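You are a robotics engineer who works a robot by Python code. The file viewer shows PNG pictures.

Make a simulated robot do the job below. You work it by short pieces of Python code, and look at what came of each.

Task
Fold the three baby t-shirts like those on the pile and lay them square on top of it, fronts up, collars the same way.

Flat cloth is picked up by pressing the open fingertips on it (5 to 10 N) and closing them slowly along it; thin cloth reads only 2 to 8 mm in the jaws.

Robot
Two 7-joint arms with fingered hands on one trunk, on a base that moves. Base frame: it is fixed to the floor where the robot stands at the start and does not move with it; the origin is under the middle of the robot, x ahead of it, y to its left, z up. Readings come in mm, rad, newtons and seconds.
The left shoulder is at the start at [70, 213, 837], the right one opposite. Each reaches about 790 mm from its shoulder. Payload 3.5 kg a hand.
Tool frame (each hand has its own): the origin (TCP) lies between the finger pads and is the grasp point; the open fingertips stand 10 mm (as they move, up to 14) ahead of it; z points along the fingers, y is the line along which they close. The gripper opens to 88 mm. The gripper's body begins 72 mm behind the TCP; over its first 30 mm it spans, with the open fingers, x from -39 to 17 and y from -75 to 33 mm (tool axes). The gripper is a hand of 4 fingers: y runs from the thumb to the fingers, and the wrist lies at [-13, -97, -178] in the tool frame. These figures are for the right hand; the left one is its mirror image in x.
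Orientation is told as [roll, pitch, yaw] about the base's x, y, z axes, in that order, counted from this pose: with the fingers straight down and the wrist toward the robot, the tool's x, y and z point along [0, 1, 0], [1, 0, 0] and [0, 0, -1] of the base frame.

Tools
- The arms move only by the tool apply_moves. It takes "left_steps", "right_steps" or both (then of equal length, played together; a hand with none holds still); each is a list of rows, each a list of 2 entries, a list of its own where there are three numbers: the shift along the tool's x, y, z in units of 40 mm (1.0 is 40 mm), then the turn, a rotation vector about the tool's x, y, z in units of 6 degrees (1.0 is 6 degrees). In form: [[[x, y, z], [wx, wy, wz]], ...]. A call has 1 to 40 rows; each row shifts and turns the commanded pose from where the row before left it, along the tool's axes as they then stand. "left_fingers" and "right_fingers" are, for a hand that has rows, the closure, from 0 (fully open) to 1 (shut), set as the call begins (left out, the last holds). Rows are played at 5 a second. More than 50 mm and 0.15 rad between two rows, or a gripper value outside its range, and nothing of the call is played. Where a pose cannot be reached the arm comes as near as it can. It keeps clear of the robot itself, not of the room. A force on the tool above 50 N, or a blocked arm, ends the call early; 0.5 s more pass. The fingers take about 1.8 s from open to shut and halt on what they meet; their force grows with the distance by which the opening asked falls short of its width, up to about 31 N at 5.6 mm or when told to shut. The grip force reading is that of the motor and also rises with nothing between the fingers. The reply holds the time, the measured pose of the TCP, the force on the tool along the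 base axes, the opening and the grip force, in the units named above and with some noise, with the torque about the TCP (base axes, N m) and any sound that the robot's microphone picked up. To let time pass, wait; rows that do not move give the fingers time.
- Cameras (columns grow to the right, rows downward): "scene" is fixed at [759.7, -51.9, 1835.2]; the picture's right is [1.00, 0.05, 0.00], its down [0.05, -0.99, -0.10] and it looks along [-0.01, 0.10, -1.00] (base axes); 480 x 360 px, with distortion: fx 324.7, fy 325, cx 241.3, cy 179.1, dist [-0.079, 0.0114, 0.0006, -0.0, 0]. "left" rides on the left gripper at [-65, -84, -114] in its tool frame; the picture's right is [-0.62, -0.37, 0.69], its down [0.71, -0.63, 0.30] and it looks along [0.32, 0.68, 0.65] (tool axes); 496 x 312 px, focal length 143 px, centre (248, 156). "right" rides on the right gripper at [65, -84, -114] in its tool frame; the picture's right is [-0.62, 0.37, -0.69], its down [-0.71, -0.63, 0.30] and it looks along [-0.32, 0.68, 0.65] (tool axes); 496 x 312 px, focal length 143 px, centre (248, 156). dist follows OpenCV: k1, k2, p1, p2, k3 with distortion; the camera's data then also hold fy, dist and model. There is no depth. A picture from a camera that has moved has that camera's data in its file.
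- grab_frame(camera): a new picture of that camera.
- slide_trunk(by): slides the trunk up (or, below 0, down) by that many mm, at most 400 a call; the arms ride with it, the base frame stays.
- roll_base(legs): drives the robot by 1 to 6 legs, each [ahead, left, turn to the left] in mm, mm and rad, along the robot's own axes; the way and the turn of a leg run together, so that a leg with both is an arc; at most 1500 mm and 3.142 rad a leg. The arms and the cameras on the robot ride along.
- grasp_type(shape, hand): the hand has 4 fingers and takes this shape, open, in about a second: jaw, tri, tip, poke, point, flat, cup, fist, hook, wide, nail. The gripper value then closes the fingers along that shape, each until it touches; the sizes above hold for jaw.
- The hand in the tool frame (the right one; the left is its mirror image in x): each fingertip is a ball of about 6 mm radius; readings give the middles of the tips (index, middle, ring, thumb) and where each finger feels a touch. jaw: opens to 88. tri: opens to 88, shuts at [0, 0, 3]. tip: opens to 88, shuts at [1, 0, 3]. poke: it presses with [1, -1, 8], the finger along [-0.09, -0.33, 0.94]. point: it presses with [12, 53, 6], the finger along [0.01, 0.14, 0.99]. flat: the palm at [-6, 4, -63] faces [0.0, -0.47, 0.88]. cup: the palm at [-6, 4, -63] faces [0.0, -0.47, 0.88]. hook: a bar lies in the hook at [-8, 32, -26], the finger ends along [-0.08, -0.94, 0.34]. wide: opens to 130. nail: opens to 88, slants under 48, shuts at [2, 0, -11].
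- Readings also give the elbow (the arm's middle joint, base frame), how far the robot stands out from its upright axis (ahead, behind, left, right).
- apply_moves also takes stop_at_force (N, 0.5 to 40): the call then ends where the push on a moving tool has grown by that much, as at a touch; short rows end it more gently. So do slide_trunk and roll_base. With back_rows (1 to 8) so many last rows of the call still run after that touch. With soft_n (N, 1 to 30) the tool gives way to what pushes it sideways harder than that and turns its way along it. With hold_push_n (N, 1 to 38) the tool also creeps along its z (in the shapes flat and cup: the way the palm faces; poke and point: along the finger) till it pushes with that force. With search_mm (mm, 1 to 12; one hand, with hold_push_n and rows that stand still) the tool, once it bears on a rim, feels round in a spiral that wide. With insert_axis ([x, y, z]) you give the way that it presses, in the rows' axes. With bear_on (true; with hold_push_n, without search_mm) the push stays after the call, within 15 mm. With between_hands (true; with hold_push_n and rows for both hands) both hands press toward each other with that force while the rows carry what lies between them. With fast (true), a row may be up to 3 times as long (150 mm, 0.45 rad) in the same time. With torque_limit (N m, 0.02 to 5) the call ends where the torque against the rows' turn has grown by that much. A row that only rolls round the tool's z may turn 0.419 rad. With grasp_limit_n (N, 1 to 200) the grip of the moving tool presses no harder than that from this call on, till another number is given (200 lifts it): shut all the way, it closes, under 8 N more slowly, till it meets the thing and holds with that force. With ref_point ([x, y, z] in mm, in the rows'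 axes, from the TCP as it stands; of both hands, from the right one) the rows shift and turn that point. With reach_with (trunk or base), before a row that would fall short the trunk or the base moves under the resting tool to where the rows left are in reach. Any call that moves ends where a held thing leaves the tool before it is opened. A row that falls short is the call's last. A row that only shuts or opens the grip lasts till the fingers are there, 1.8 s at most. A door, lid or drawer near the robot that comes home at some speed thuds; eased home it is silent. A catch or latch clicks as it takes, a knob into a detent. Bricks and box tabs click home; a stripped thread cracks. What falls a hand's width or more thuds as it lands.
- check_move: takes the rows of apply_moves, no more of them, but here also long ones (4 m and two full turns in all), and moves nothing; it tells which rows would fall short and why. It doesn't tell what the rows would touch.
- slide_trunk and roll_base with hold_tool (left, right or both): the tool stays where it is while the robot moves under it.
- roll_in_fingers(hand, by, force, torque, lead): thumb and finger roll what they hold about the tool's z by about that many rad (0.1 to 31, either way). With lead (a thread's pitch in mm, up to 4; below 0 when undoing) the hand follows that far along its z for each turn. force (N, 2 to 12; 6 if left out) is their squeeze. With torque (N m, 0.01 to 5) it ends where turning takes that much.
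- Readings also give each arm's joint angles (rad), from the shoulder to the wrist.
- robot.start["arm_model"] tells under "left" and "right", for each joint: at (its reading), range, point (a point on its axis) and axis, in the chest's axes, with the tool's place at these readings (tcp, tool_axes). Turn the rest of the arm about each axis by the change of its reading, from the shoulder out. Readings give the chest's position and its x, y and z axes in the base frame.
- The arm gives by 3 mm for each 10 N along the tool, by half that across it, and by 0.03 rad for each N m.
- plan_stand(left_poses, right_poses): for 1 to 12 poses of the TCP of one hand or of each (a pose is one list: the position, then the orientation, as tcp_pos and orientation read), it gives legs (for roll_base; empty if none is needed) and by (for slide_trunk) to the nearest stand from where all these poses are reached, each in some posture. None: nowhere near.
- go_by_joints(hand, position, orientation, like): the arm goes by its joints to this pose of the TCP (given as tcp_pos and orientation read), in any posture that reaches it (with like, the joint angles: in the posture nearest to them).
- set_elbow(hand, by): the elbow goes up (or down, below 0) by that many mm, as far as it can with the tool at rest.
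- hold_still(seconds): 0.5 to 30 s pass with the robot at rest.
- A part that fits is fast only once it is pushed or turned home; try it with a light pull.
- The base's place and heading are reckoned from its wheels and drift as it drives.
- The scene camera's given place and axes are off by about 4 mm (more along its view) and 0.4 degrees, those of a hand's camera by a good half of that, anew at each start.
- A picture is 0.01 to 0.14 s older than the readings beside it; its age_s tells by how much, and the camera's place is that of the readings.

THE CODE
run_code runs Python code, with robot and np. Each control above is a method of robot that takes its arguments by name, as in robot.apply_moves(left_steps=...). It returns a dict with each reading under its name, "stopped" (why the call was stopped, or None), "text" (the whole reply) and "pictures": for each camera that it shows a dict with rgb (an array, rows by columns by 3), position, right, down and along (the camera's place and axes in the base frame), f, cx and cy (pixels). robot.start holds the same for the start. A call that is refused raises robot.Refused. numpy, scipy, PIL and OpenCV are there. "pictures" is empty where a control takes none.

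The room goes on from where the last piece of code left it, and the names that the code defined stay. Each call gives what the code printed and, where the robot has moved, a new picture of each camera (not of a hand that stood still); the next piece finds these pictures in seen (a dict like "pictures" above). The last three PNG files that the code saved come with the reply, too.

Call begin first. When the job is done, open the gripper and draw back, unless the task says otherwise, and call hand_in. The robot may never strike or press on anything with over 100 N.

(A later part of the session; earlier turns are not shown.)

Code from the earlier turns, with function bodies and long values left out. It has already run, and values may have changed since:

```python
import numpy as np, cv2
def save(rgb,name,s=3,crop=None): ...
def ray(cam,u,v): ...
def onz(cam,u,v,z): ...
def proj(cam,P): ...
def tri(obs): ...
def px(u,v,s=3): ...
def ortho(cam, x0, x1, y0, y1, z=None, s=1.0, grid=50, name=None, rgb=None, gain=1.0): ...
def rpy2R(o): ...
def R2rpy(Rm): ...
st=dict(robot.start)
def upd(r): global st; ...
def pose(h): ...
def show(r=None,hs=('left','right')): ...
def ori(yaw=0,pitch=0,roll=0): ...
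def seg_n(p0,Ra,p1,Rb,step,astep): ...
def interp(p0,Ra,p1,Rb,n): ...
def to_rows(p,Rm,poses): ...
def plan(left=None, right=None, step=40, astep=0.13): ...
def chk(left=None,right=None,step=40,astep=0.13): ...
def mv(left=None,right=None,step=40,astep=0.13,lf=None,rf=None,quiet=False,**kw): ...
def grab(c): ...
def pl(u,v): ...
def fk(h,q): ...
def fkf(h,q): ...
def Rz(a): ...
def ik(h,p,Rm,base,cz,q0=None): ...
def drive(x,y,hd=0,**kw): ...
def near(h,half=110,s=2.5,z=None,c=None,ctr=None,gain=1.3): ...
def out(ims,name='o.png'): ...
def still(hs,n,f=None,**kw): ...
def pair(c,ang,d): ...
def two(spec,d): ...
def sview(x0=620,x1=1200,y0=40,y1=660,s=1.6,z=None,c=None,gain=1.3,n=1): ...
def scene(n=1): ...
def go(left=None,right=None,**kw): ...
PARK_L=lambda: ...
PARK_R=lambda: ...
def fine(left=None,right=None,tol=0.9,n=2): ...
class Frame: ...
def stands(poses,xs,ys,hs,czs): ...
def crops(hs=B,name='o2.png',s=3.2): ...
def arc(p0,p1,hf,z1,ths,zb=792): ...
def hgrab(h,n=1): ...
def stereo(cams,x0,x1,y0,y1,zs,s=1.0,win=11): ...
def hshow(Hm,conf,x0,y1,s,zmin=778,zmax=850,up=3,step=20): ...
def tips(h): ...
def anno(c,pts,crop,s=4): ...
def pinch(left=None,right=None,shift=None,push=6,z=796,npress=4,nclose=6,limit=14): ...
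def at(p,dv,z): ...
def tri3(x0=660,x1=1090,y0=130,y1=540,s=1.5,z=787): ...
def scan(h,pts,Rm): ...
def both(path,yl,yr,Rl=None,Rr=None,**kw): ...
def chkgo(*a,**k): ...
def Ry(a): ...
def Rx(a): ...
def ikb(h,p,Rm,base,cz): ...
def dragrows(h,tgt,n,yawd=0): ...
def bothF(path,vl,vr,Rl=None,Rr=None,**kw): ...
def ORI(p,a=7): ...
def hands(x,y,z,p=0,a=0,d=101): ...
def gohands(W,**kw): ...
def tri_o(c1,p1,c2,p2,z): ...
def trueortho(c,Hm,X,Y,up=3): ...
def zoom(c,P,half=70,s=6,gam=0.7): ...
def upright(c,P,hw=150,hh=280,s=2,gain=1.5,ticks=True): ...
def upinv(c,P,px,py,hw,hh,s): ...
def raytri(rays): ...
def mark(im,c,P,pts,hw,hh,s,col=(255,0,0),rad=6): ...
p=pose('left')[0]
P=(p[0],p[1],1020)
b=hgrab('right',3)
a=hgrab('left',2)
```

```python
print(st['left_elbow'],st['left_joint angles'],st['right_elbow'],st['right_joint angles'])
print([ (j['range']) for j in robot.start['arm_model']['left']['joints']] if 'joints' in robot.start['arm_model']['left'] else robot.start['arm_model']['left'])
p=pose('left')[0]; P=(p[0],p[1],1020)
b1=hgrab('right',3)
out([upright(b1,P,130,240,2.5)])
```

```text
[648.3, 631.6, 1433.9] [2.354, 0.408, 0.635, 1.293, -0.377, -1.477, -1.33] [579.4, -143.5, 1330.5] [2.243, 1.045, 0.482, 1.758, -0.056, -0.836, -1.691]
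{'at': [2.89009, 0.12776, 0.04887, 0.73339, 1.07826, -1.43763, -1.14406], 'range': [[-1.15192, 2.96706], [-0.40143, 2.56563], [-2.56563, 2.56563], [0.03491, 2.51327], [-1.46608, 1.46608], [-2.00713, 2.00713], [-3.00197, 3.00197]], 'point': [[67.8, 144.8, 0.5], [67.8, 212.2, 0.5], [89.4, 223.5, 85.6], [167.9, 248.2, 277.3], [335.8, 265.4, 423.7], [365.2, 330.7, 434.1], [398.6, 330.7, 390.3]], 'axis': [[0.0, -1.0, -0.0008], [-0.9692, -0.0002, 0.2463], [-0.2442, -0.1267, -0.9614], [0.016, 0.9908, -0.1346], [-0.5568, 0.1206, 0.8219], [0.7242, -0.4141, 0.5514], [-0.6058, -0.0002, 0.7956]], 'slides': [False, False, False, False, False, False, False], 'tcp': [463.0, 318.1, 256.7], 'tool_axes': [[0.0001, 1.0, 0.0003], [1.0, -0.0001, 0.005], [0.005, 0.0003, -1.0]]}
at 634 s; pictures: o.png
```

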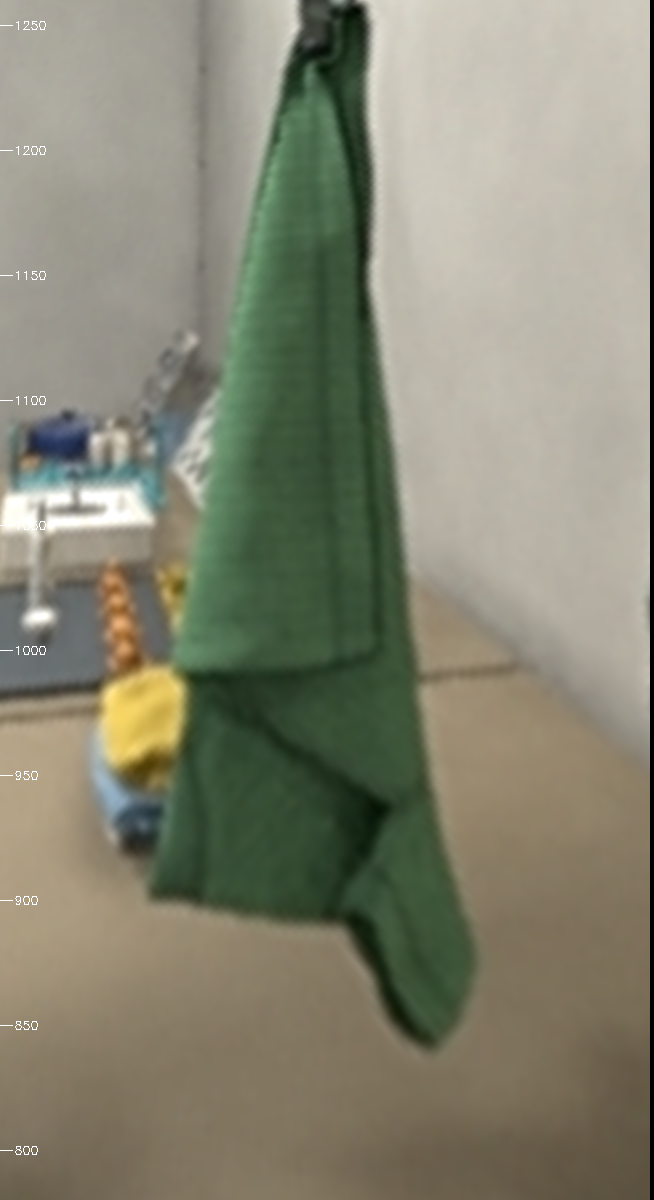

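```python
W=[((812,460,1240),ori(-110,-10,-12)),((811,460,1238),ori(-140,-5,-5)),((811,460,1238),ori(-170,0,0)),((811,460,1238),ori(-195,0,0))]
print(chk(left=W)['text'][:300])
try:
    go(left=W,astep=0.08,step=20)
except Exception as e: print(e)
print(st['left_elbow'],st['left_joint angles'])
still(('right',),4)
p=pose('left')[0]; P=(p[0],p[1],1020)
b1=hgrab('right',3)
out([upright(b1,P,130,240,2.5)])
```

```text
every row is in reach
left fingertips at the last pose, as now bent (base frame): [[811.0, 462.0, 1233.0], [811.0, 452.0, 1286.0], [811.0, 438.0, 1291.0], [816.0, 454.0, 1233.0]]
t 640.1 stopped None base [365.7, 319.7, 0.008] chestz 1254.2
  left [812.3, 459.4, 1236.2] [  0.   -0.3 164.8] F [0.0, 0.3, -0.5] w 0.0 g 14.2
  real s 37
[643.3, 539.3, 1465.7] [2.463, 0.066, 0.342, 1.265, -0.621, -1.976, -2.429]
at 641 s; pictures: scene, left, o.png
```

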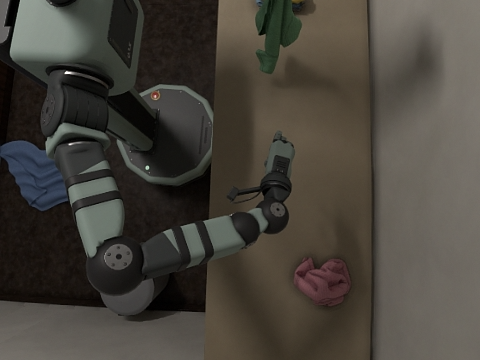

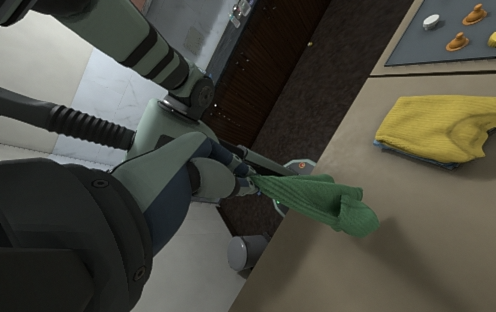

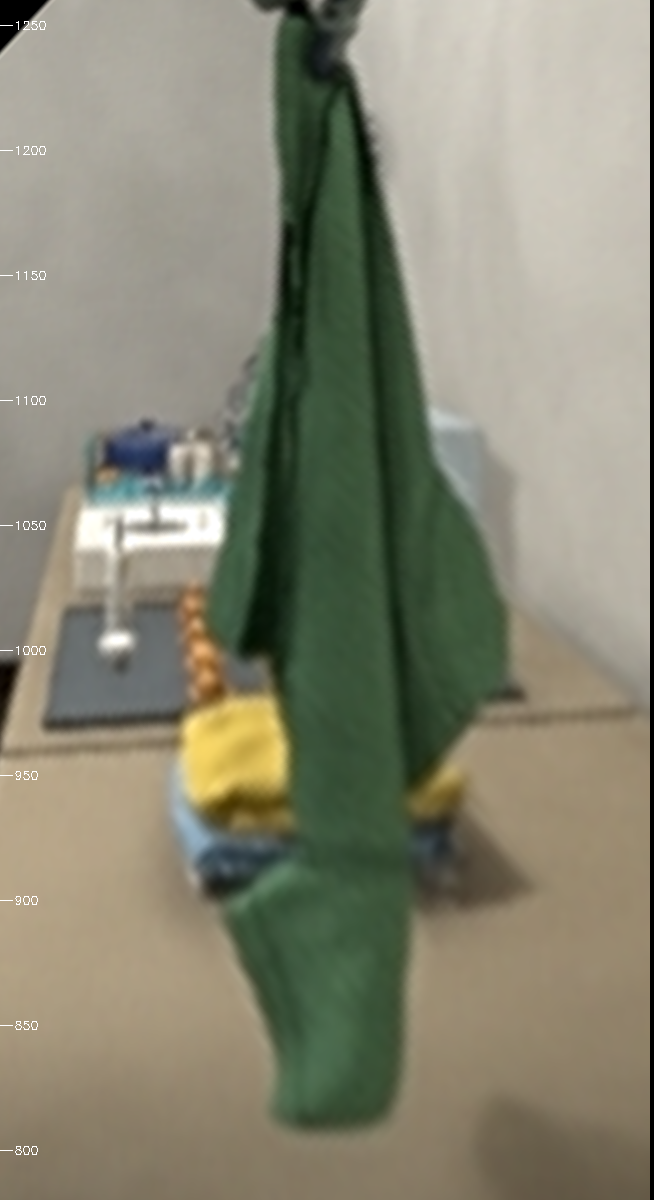

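```python
go(left=[((820,450,1238),ori(-185,0,0)),((830,440,1238),ori(-172,0,0))],right=[((840,200,1040),ori(75,-25,5)),((840,270,1010),ori(75,-30,10))],astep=0.08)
still(('right',),6)
P=(800,420,1020)
b1=hgrab('right',3)
go(right=[((800,300,1010),ori(30,-25,25))])
b2=hgrab('right',3)
out([upright(b1,P,80,100,5,gain=2),upright(b2,P,80,100,5,gain=2)]); print(b1['position'],b2['position'])
```

```text
t 644.0 stopped None base [365.7, 319.7, 0.01] chestz 1253.7
  left [828.8, 440.5, 1238.3] [ 1.000e-01  2.000e-01 -1.718e+02] F [0.9, -0.3, -0.3] w 0.0 g 14.0
  right [838.9, 269.2, 1008.8] [ 10.1 -29.9  75. ] F [0.5, 0.2, 0.1] w 49.3 g 0.1
  real s 16
t 647.3 stopped None base [365.7, 319.7, 0.008] chestz 1253.9
  right [802.0, 301.1, 1009.7] [ 25. -25.  30.] F [-1.0, 0.3, -0.3] w 49.3 g 0.0
  real s 9
[ 764.8  150.7 1074.7] [ 684.   243.3 1092. ]
at 647 s; pictures: scene, right, left, o.png
```

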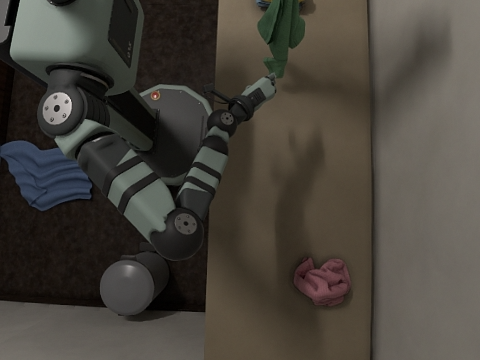

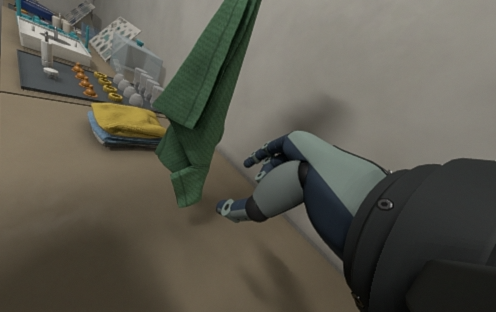

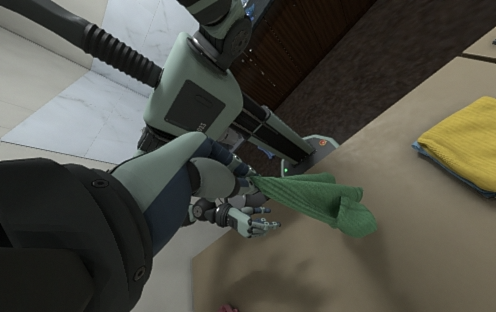

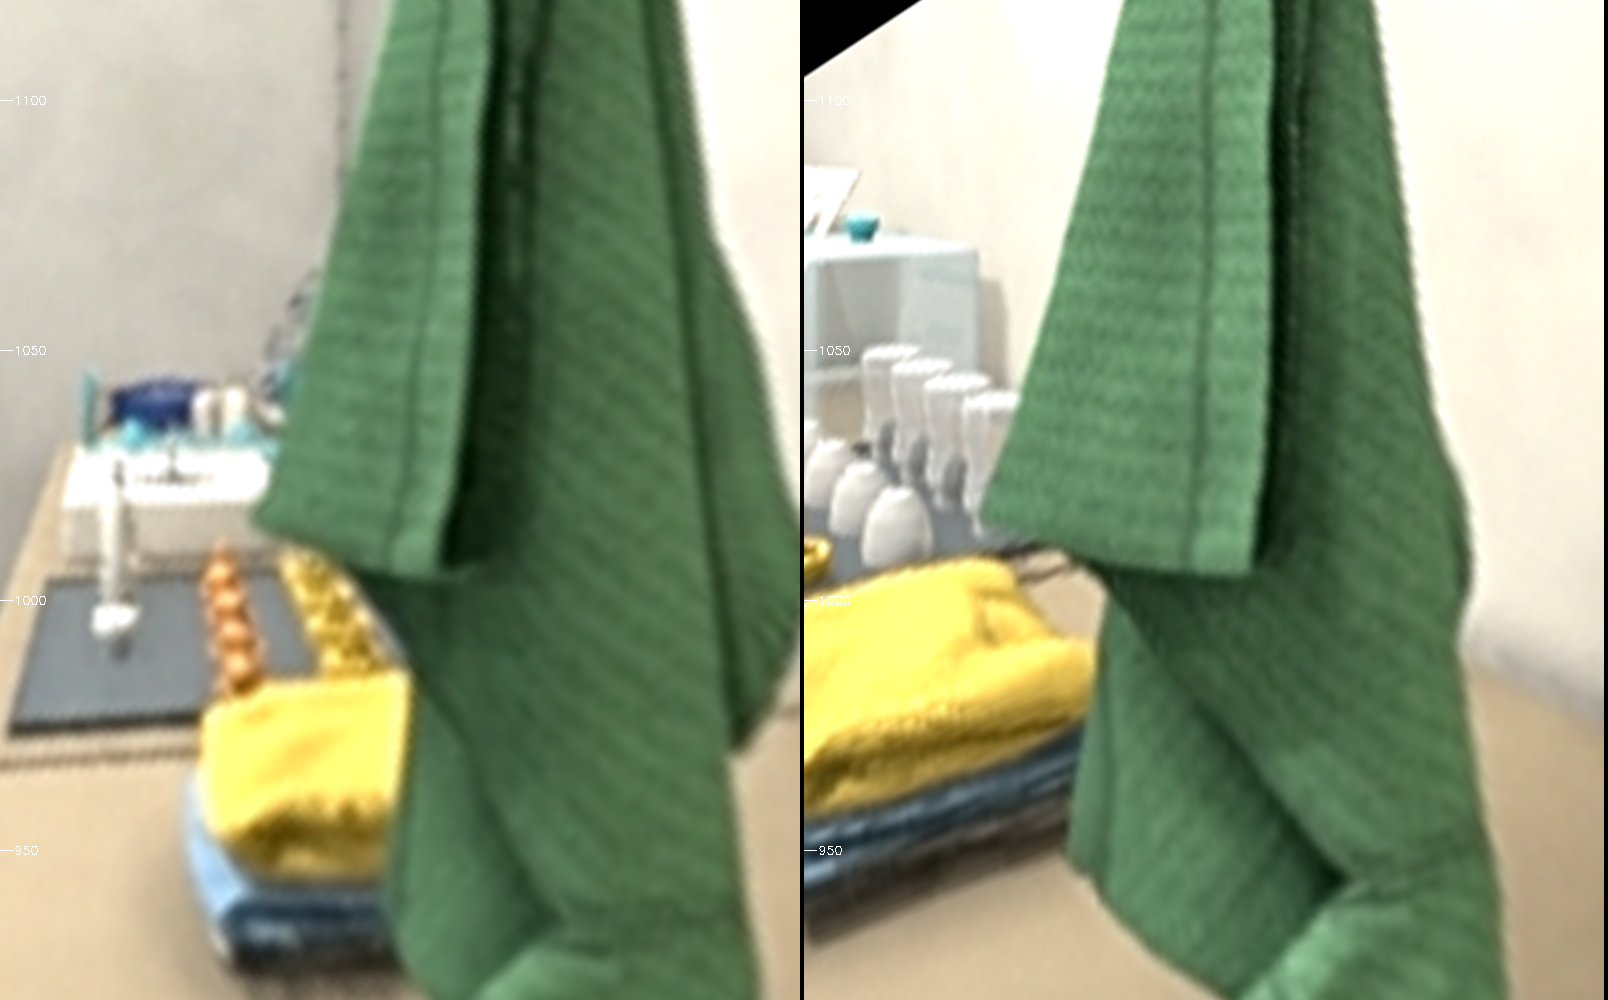

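```python
for nm,p1,p2 in [('corner',(441,570),(1252-804,572)),('stitch',(390,570),(1190-804,572)),('left',(255,518),(982-804,520))]:
    print(nm,raytri([upinv(b1,P,*p1,80,100,5),upinv(b2,P,*p2,80,100,5)]))
```

```text
corner (array([ 807. ,  413.1, 1007. ]), [0.6, 0.6])
stitch (array([ 798.2,  422.4, 1005.3]), [0.1, 0.1])
left (array([ 772.3,  468.4, 1006.9]), [0.0, 0.0])
at 647 s; pictures: none, as the robot has not moved
```

```python
T=np.array([801,427,1022.]); Rg=ori(37,0,62); az=Rg[:,2]; print(az)
go(right=[((825,350,1040),ori(35,-10,45)),(T-45*az,Rg)],rf=0.64)
go(right=[(T-20*az,Rg),(T,Rg)],step=10)
fine(right=(T,Rg))
b1=hgrab('right',3); a=hgrab('left',2)
im=upright(b1,T,60,70,6,gain=2)
out([im]); save(a['rgb'],'l.png',6,crop=(200,150,400,290))
```

```text
[-0.53137113  0.7051533  -0.46947156]
t 649.2 stopped None base [365.7, 319.7, 0.008] chestz 1257.9
  right [823.4, 394.4, 1043.5] [61.8 -0.1 37. ] F [0.0, -0.1, -0.8] w 30.5 g 0.1
  real s 15
t 650.8 stopped None base [365.7, 319.7, 0.008] chestz 1257.9
  right [802.1, 429.9, 1021.7] [61.8 -0.1 37. ] F [-0.4, -0.4, -0.2] w 30.5 g 0.1
  real s 12
at 653 s; pictures: scene, right, o.png, l.png
```

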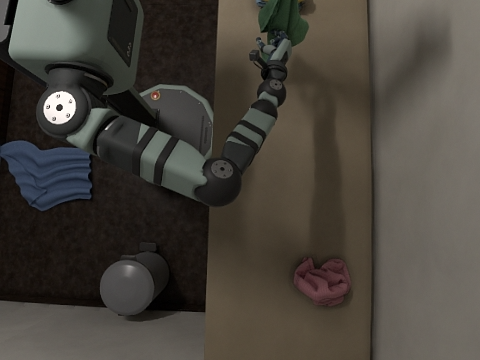

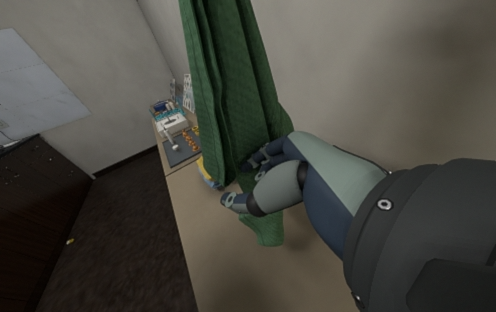

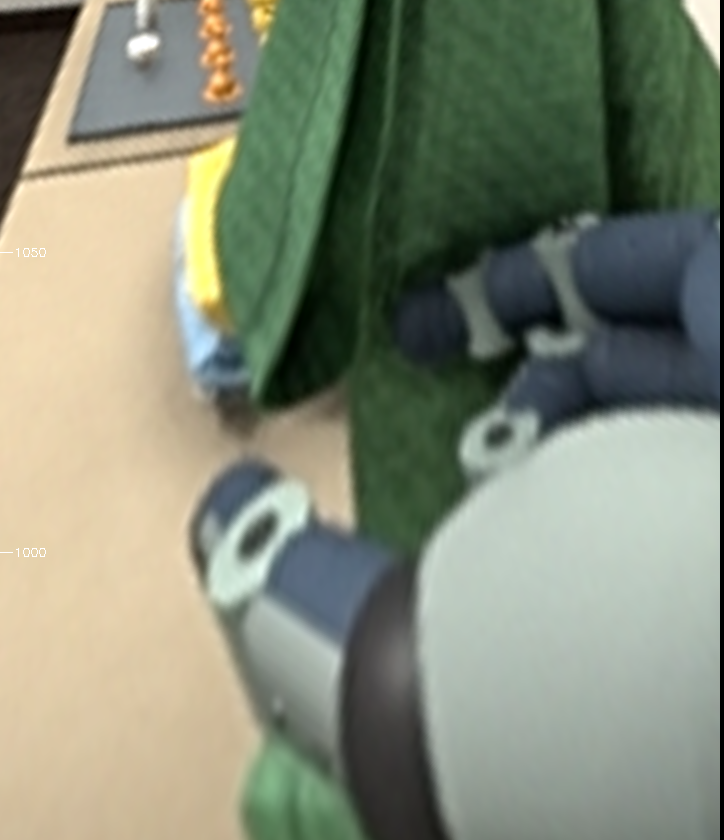

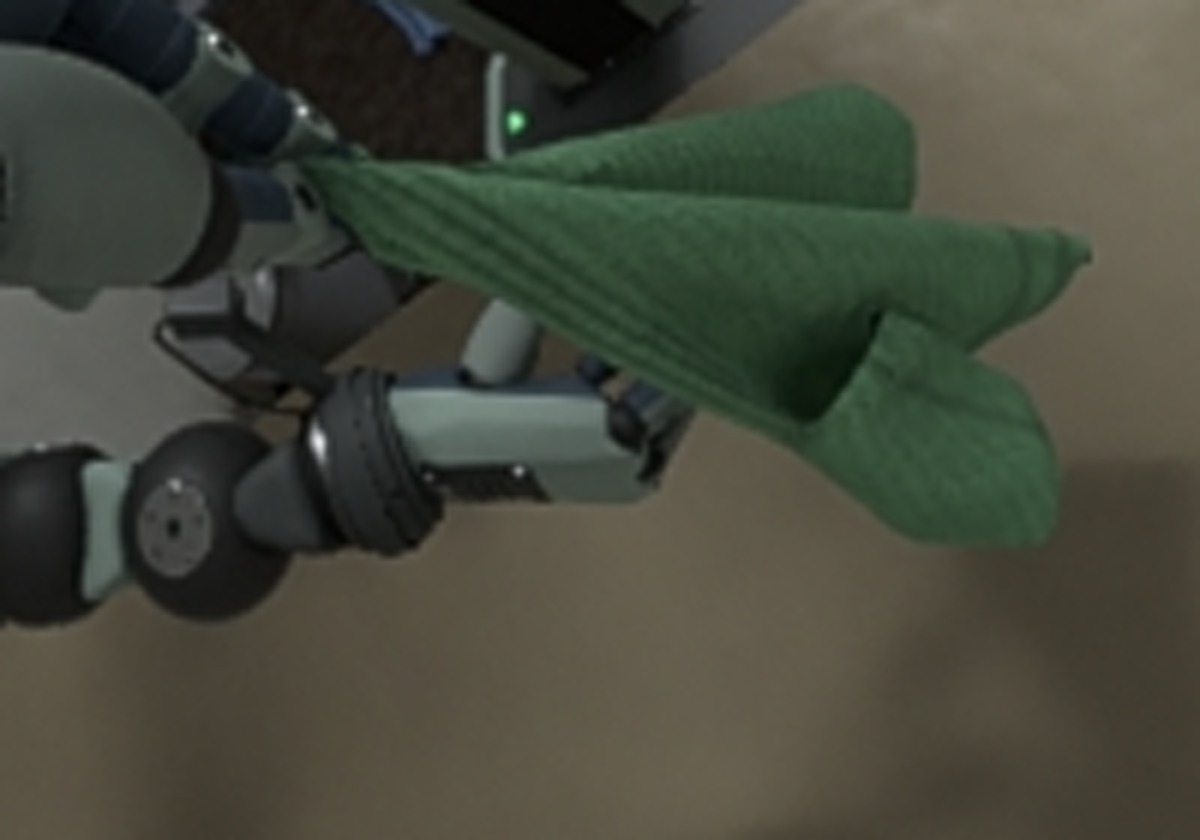

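```python
go(right=[(T-45*az,Rg),((815,340,1030),ori(30,0,55))],step=15)
still(('right',),6)
P=(810,420,1020)
b1=hgrab('right',3)
go(right=[((880,330,1000),ori(60,0,60))])
b2=hgrab('right',3)
out([upright(b1,P,80,100,5,gain=2),upright(b2,P,80,100,5,gain=2)]); print(b1['position'],b2['position'])
```

```text
t 655.5 stopped None base [365.7, 319.7, 0.008] chestz 1258.2
  right [814.3, 338.4, 1029.8] [55.   0.  30.3] F [-0.2, 0.0, -0.2] w 30.5 g 0.0
  real s 15
t 658.6 stopped None base [365.7, 319.7, 0.008] chestz 1258.2
  right [880.9, 330.8, 1002.6] [59.8 -0.1 60.2] F [-0.1, 0.9, -0.4] w 30.5 g 0.1
  real s 10
[ 772.5  249.1 1149.3] [ 897.8  225.4 1115.3]
at 659 s; pictures: scene, right, o.png
```

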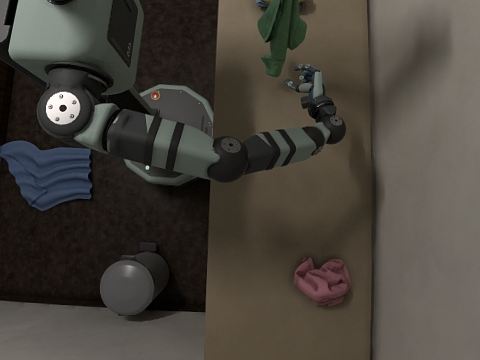

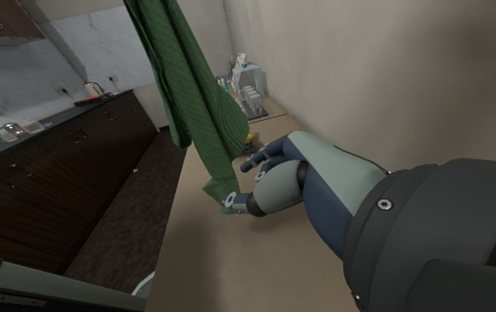

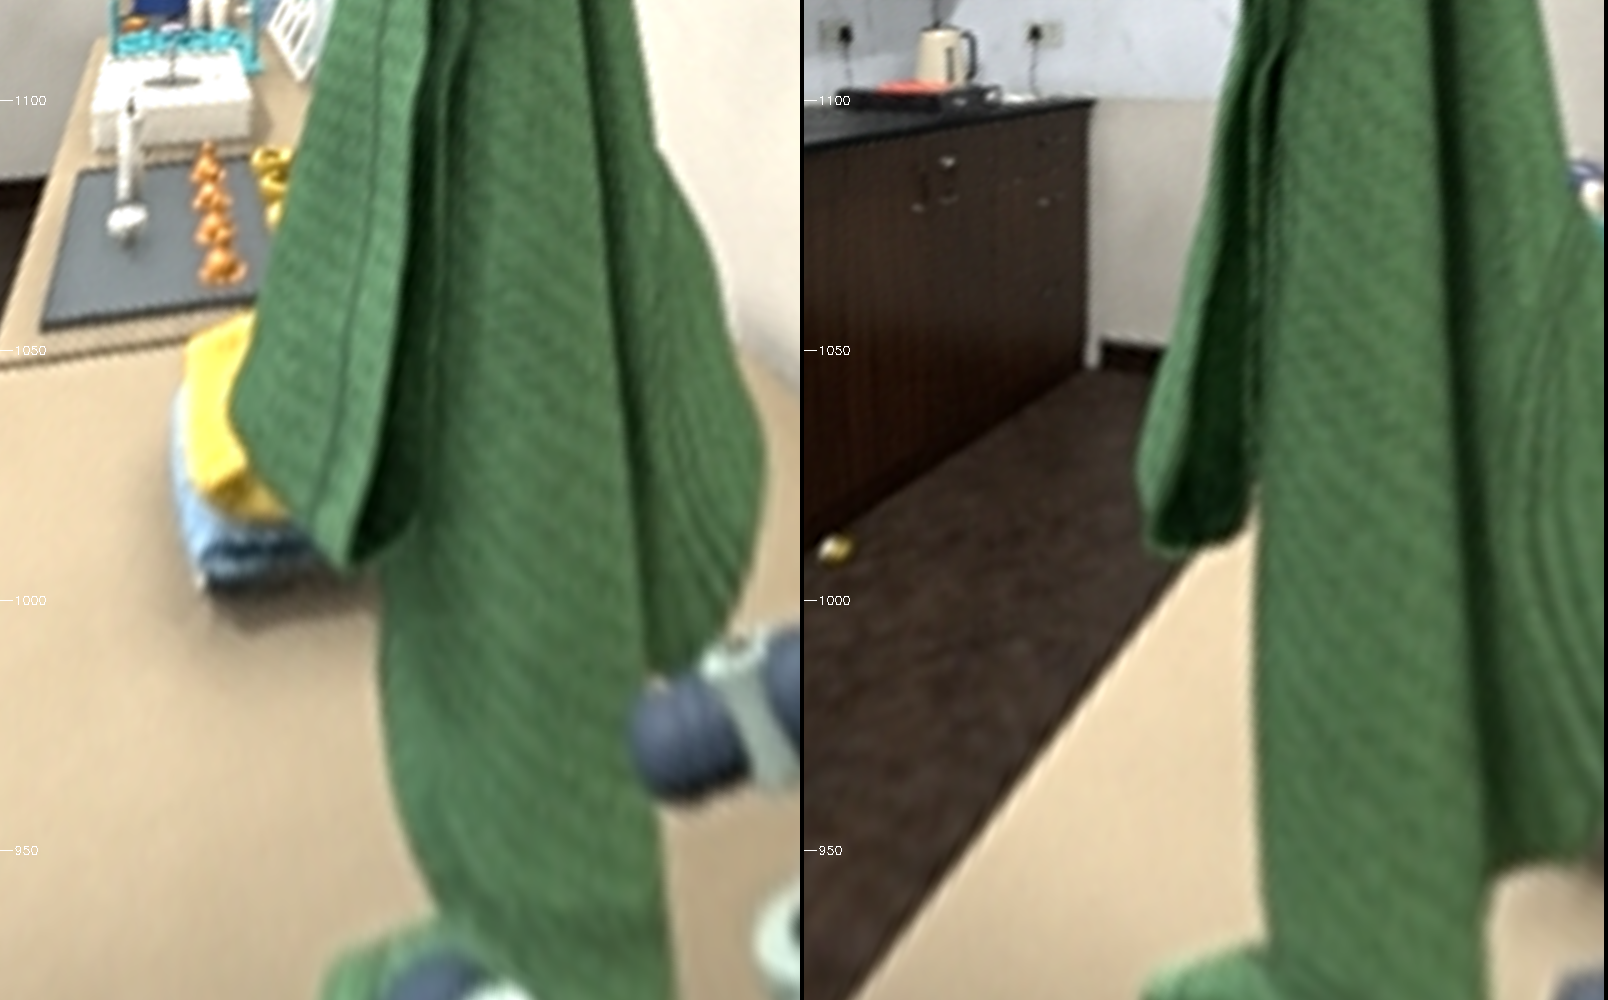

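```python
for nm,p1,p2 in [('outer',(345,567),(1160-804,548)),('inner',(412,520),(1245-804,520)),('bodyR',(640,620),(1470-804,620)),('bodyL',(380,620),(1258-804,620)),('seam',(375,556),(1200-804,550))]:
    print(nm,raytri([upinv(b1,P,*p1,80,100,5),upinv(b2,P,*p2,80,100,5)]))
Hm=None
c=scene(2); save(c['rgb'],'s.png',8,crop=(240,0,340,100))
```

```text
outer (array([ 799.2,  421.7, 1007.3]), [0.2, 0.2])
inner (array([ 814.7,  427.7, 1011.9]), [1.9, 1.9])
bodyR (array([ 859.6,  412.1, 1003.9]), [8.3, 8.3])
bodyL (array([811. , 441.6, 981.9]), [3.5, 3.5])
seam (array([ 806.1,  425.6, 1006. ]), [0.7, 0.7])
at 660 s; pictures: s.png
```

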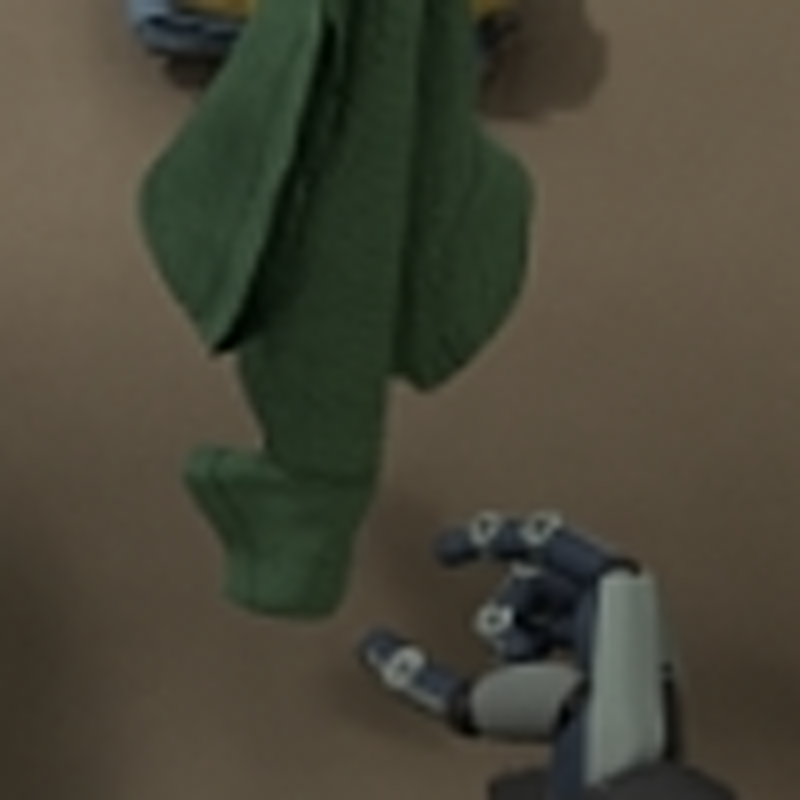

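```python
T=np.array([801,432,1019.]); Rg=ori(-3,0,68); az=Rg[:,2]; print(az)
go(right=[((820,340,1030),ori(25,0,62)),(T-45*az,Rg)],rf=0.72)
b0=hgrab('right',3)
go(right=[(T-20*az,Rg),(T-3*az,Rg)],step=8)
b1=hgrab('right',3); c=scene(2)
im0=upright(b0,T,60,70,6,gain=2); mark(im0,b0,T,[T+18*Rg[:,1],T-18*Rg[:,1]],60,70,6)
im=upright(b1,T,60,70,6,gain=2)
out([im0,im]); save(c['rgb'],'s.png',8,crop=(240,0,340,100))
```

```text
[ 0.04852505  0.92591318 -0.37460659]
t 662.0 stopped None base [365.7, 319.7, 0.008] chestz 1256.5
  right [798.8, 390.9, 1035.2] [68.  -0.1 -3.2] F [0.3, -0.3, 0.1] w 26.6 g 0.1
  real s 13
t 664.0 stopped None base [365.7, 319.7, 0.008] chestz 1256.5
  right [802.5, 428.5, 1018.8] [68.   0.3 -3.2] F [-0.2, -0.5, 0.1] w 26.6 g 0.0
  real s 9
at 664 s; pictures: scene, right, o.png, s.png
```

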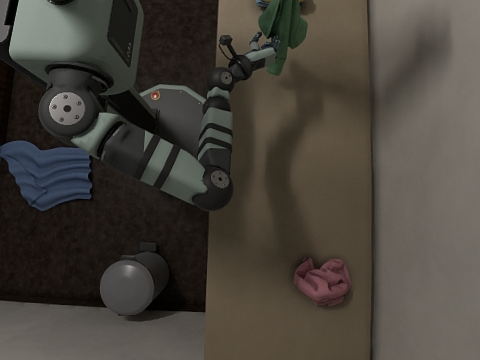

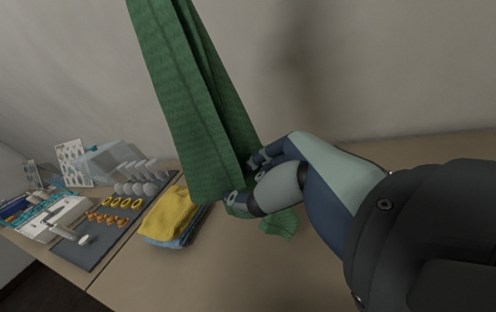

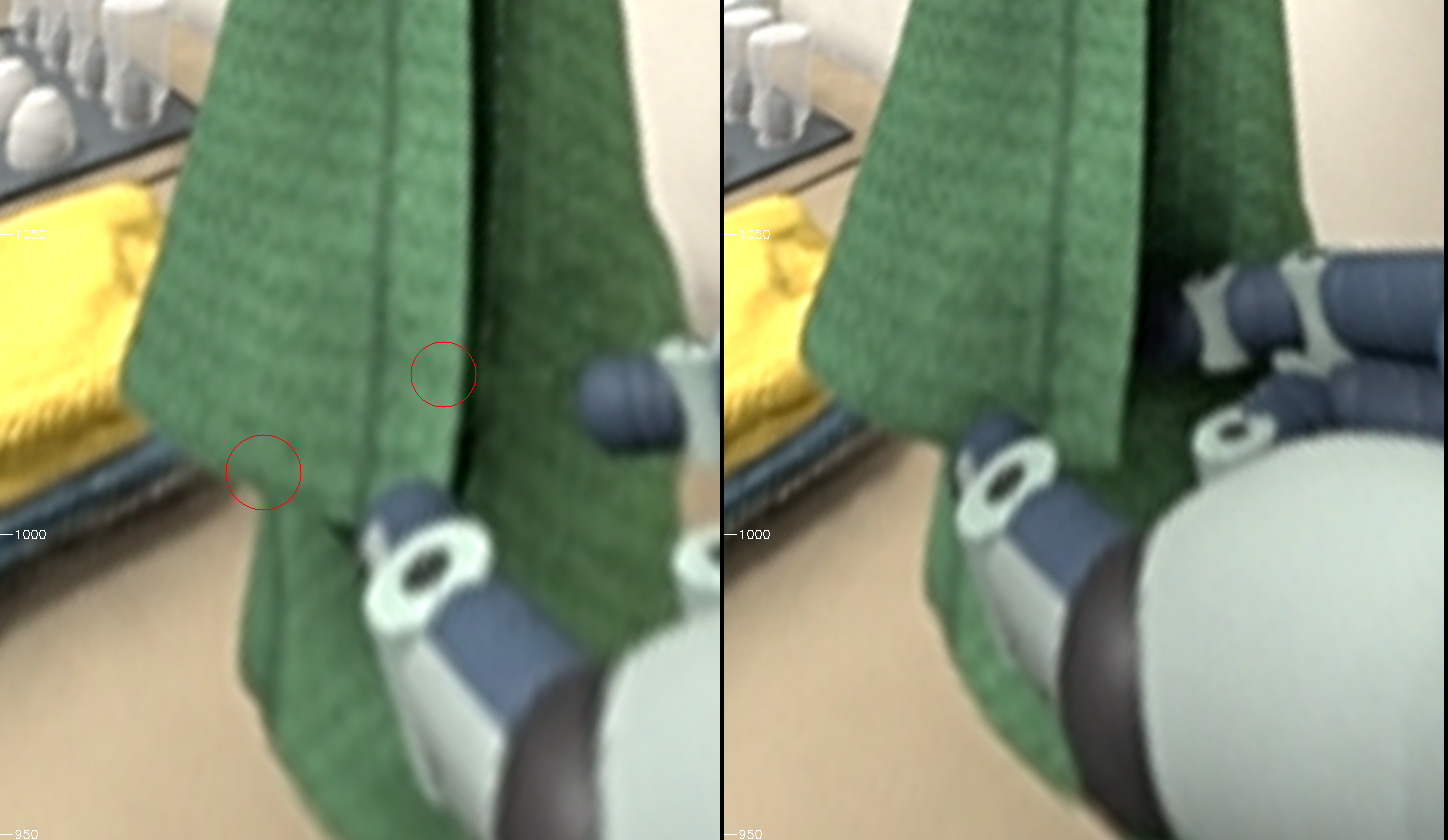

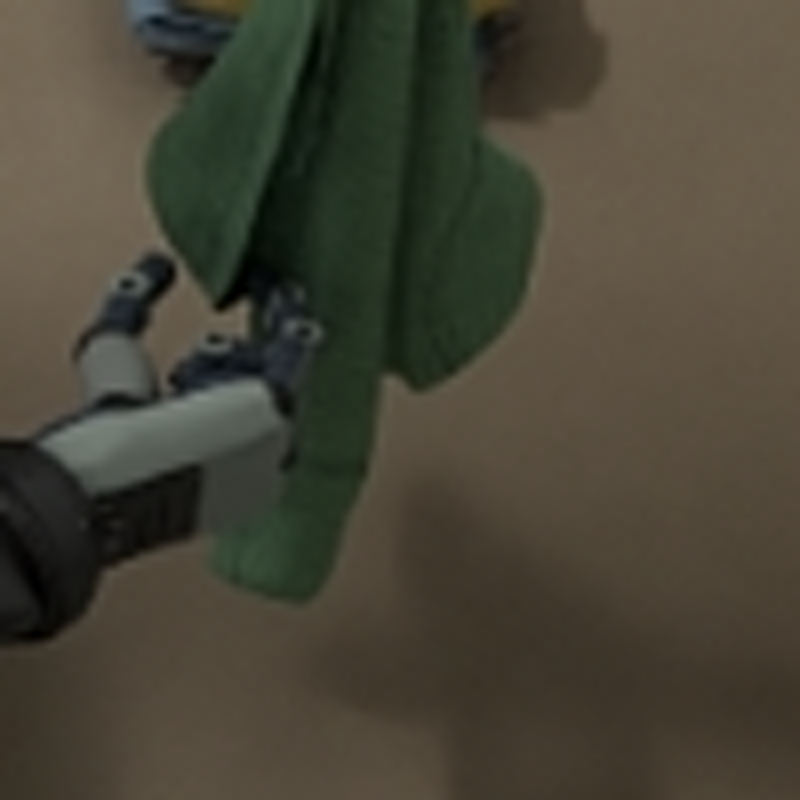

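```python
p,Rm=pose('right')
mv(right=[(p+[0,6,0],Rm)],step=3,quiet=True)
still(('right',),7,f=1.0,grasp_limit_n=14); show(hs=('right',)); print(st['right_fingertips'])
b0=hgrab('right',2)
go(right=[((790,380,1040),ori(-3,0,60))],step=12)
b1=hgrab('right',3); c=scene(2)
out([upright(b0,T,60,70,6,gain=2),upright(b1,pose('right')[0],60,70,6,gain=2)]); save(c['rgb'],'s.png',8,crop=(240,0,340,100))
```

```text
t 668.6 stopped None base [365.7, 319.7, 0.008] chestz 1256.5
  right [800.6, 434.3, 1019.0] [68.   0.3 -3.1] F [0.2, 1.1, 0.1] w 0.0 g 14.2
[[2.6, 2.9, 2.8], [-7.0, -2.3, -43.4], [-21.0, -6.4, -50.3], [-1.0, -2.5, 2.8]]
t 670.5 stopped None base [365.7, 319.7, 0.01] chestz 1258.7
  right [790.8, 382.0, 1040.4] [60.1  0.  -2.8] F [-0.2, -0.7, 0.0] w 0.0 g 13.7
  real s 10
at 671 s; pictures: scene, right, o.png, s.png
```

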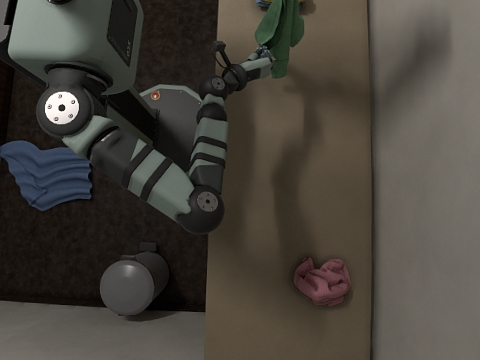

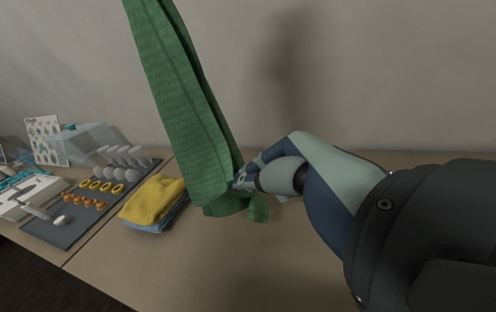

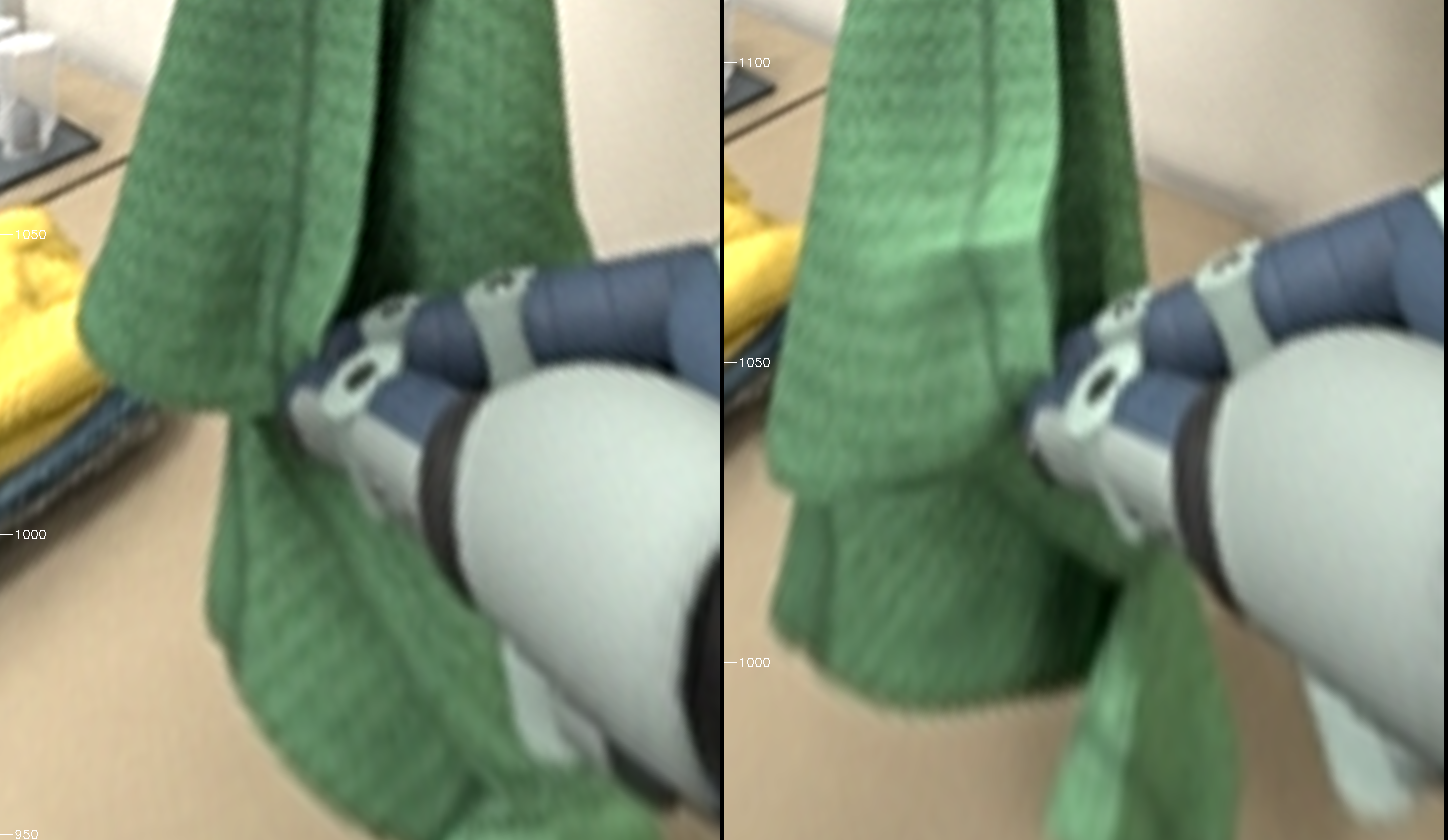

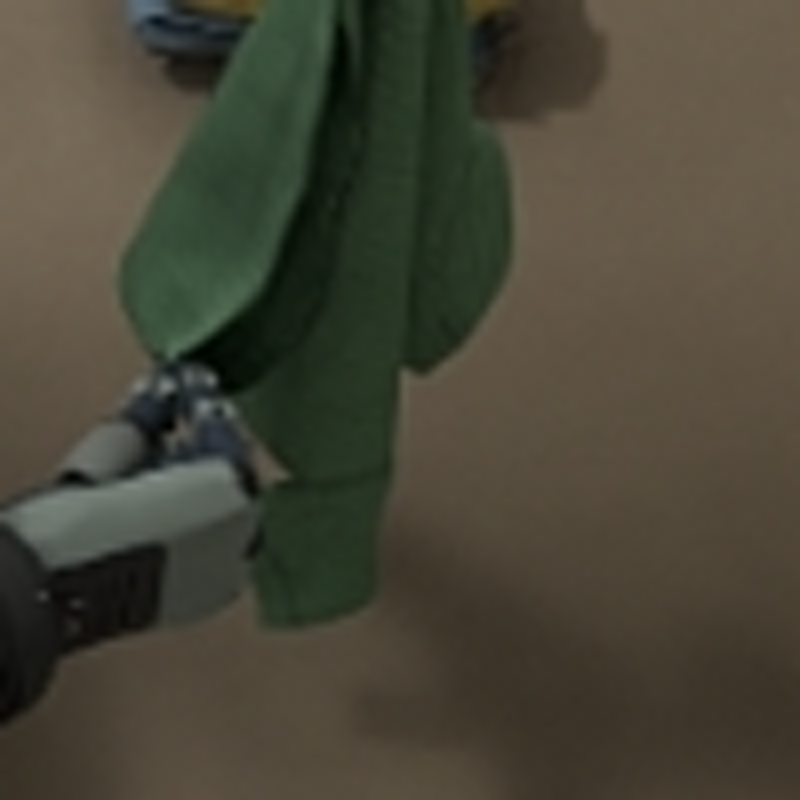

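```python
pl=pose('left')[0]
W=[]
for a_,x_,rl in [(35,805,55),(55,818,45),(75,825,32),(88,829,25)]:
    W.append(((x_,pl[1]-208*np.sin(np.radians(a_)),pl[2]-208*np.cos(np.radians(a_))),ori(0,-5,rl)))
go(right=W,step=18)
still(('right',),4)
a=hgrab('left',2); b=hgrab('right',2); c=scene(2)
save(a['rgb'],'l.png',3); save(b['rgb'],'r.png',3); save(c['rgb'],'s.png',6,crop=(200,0,380,150))
```

```text
t 676.7 stopped None base [365.7, 319.7, 0.008] chestz 1258.1
  right [827.8, 232.5, 1231.8] [25.2 -5.4 -0.3] F [0.3, 0.0, -0.3] w 0.0 g 14.2
  real s 30
at 678 s; pictures: scene, right, l.png, r.png, s.png
```

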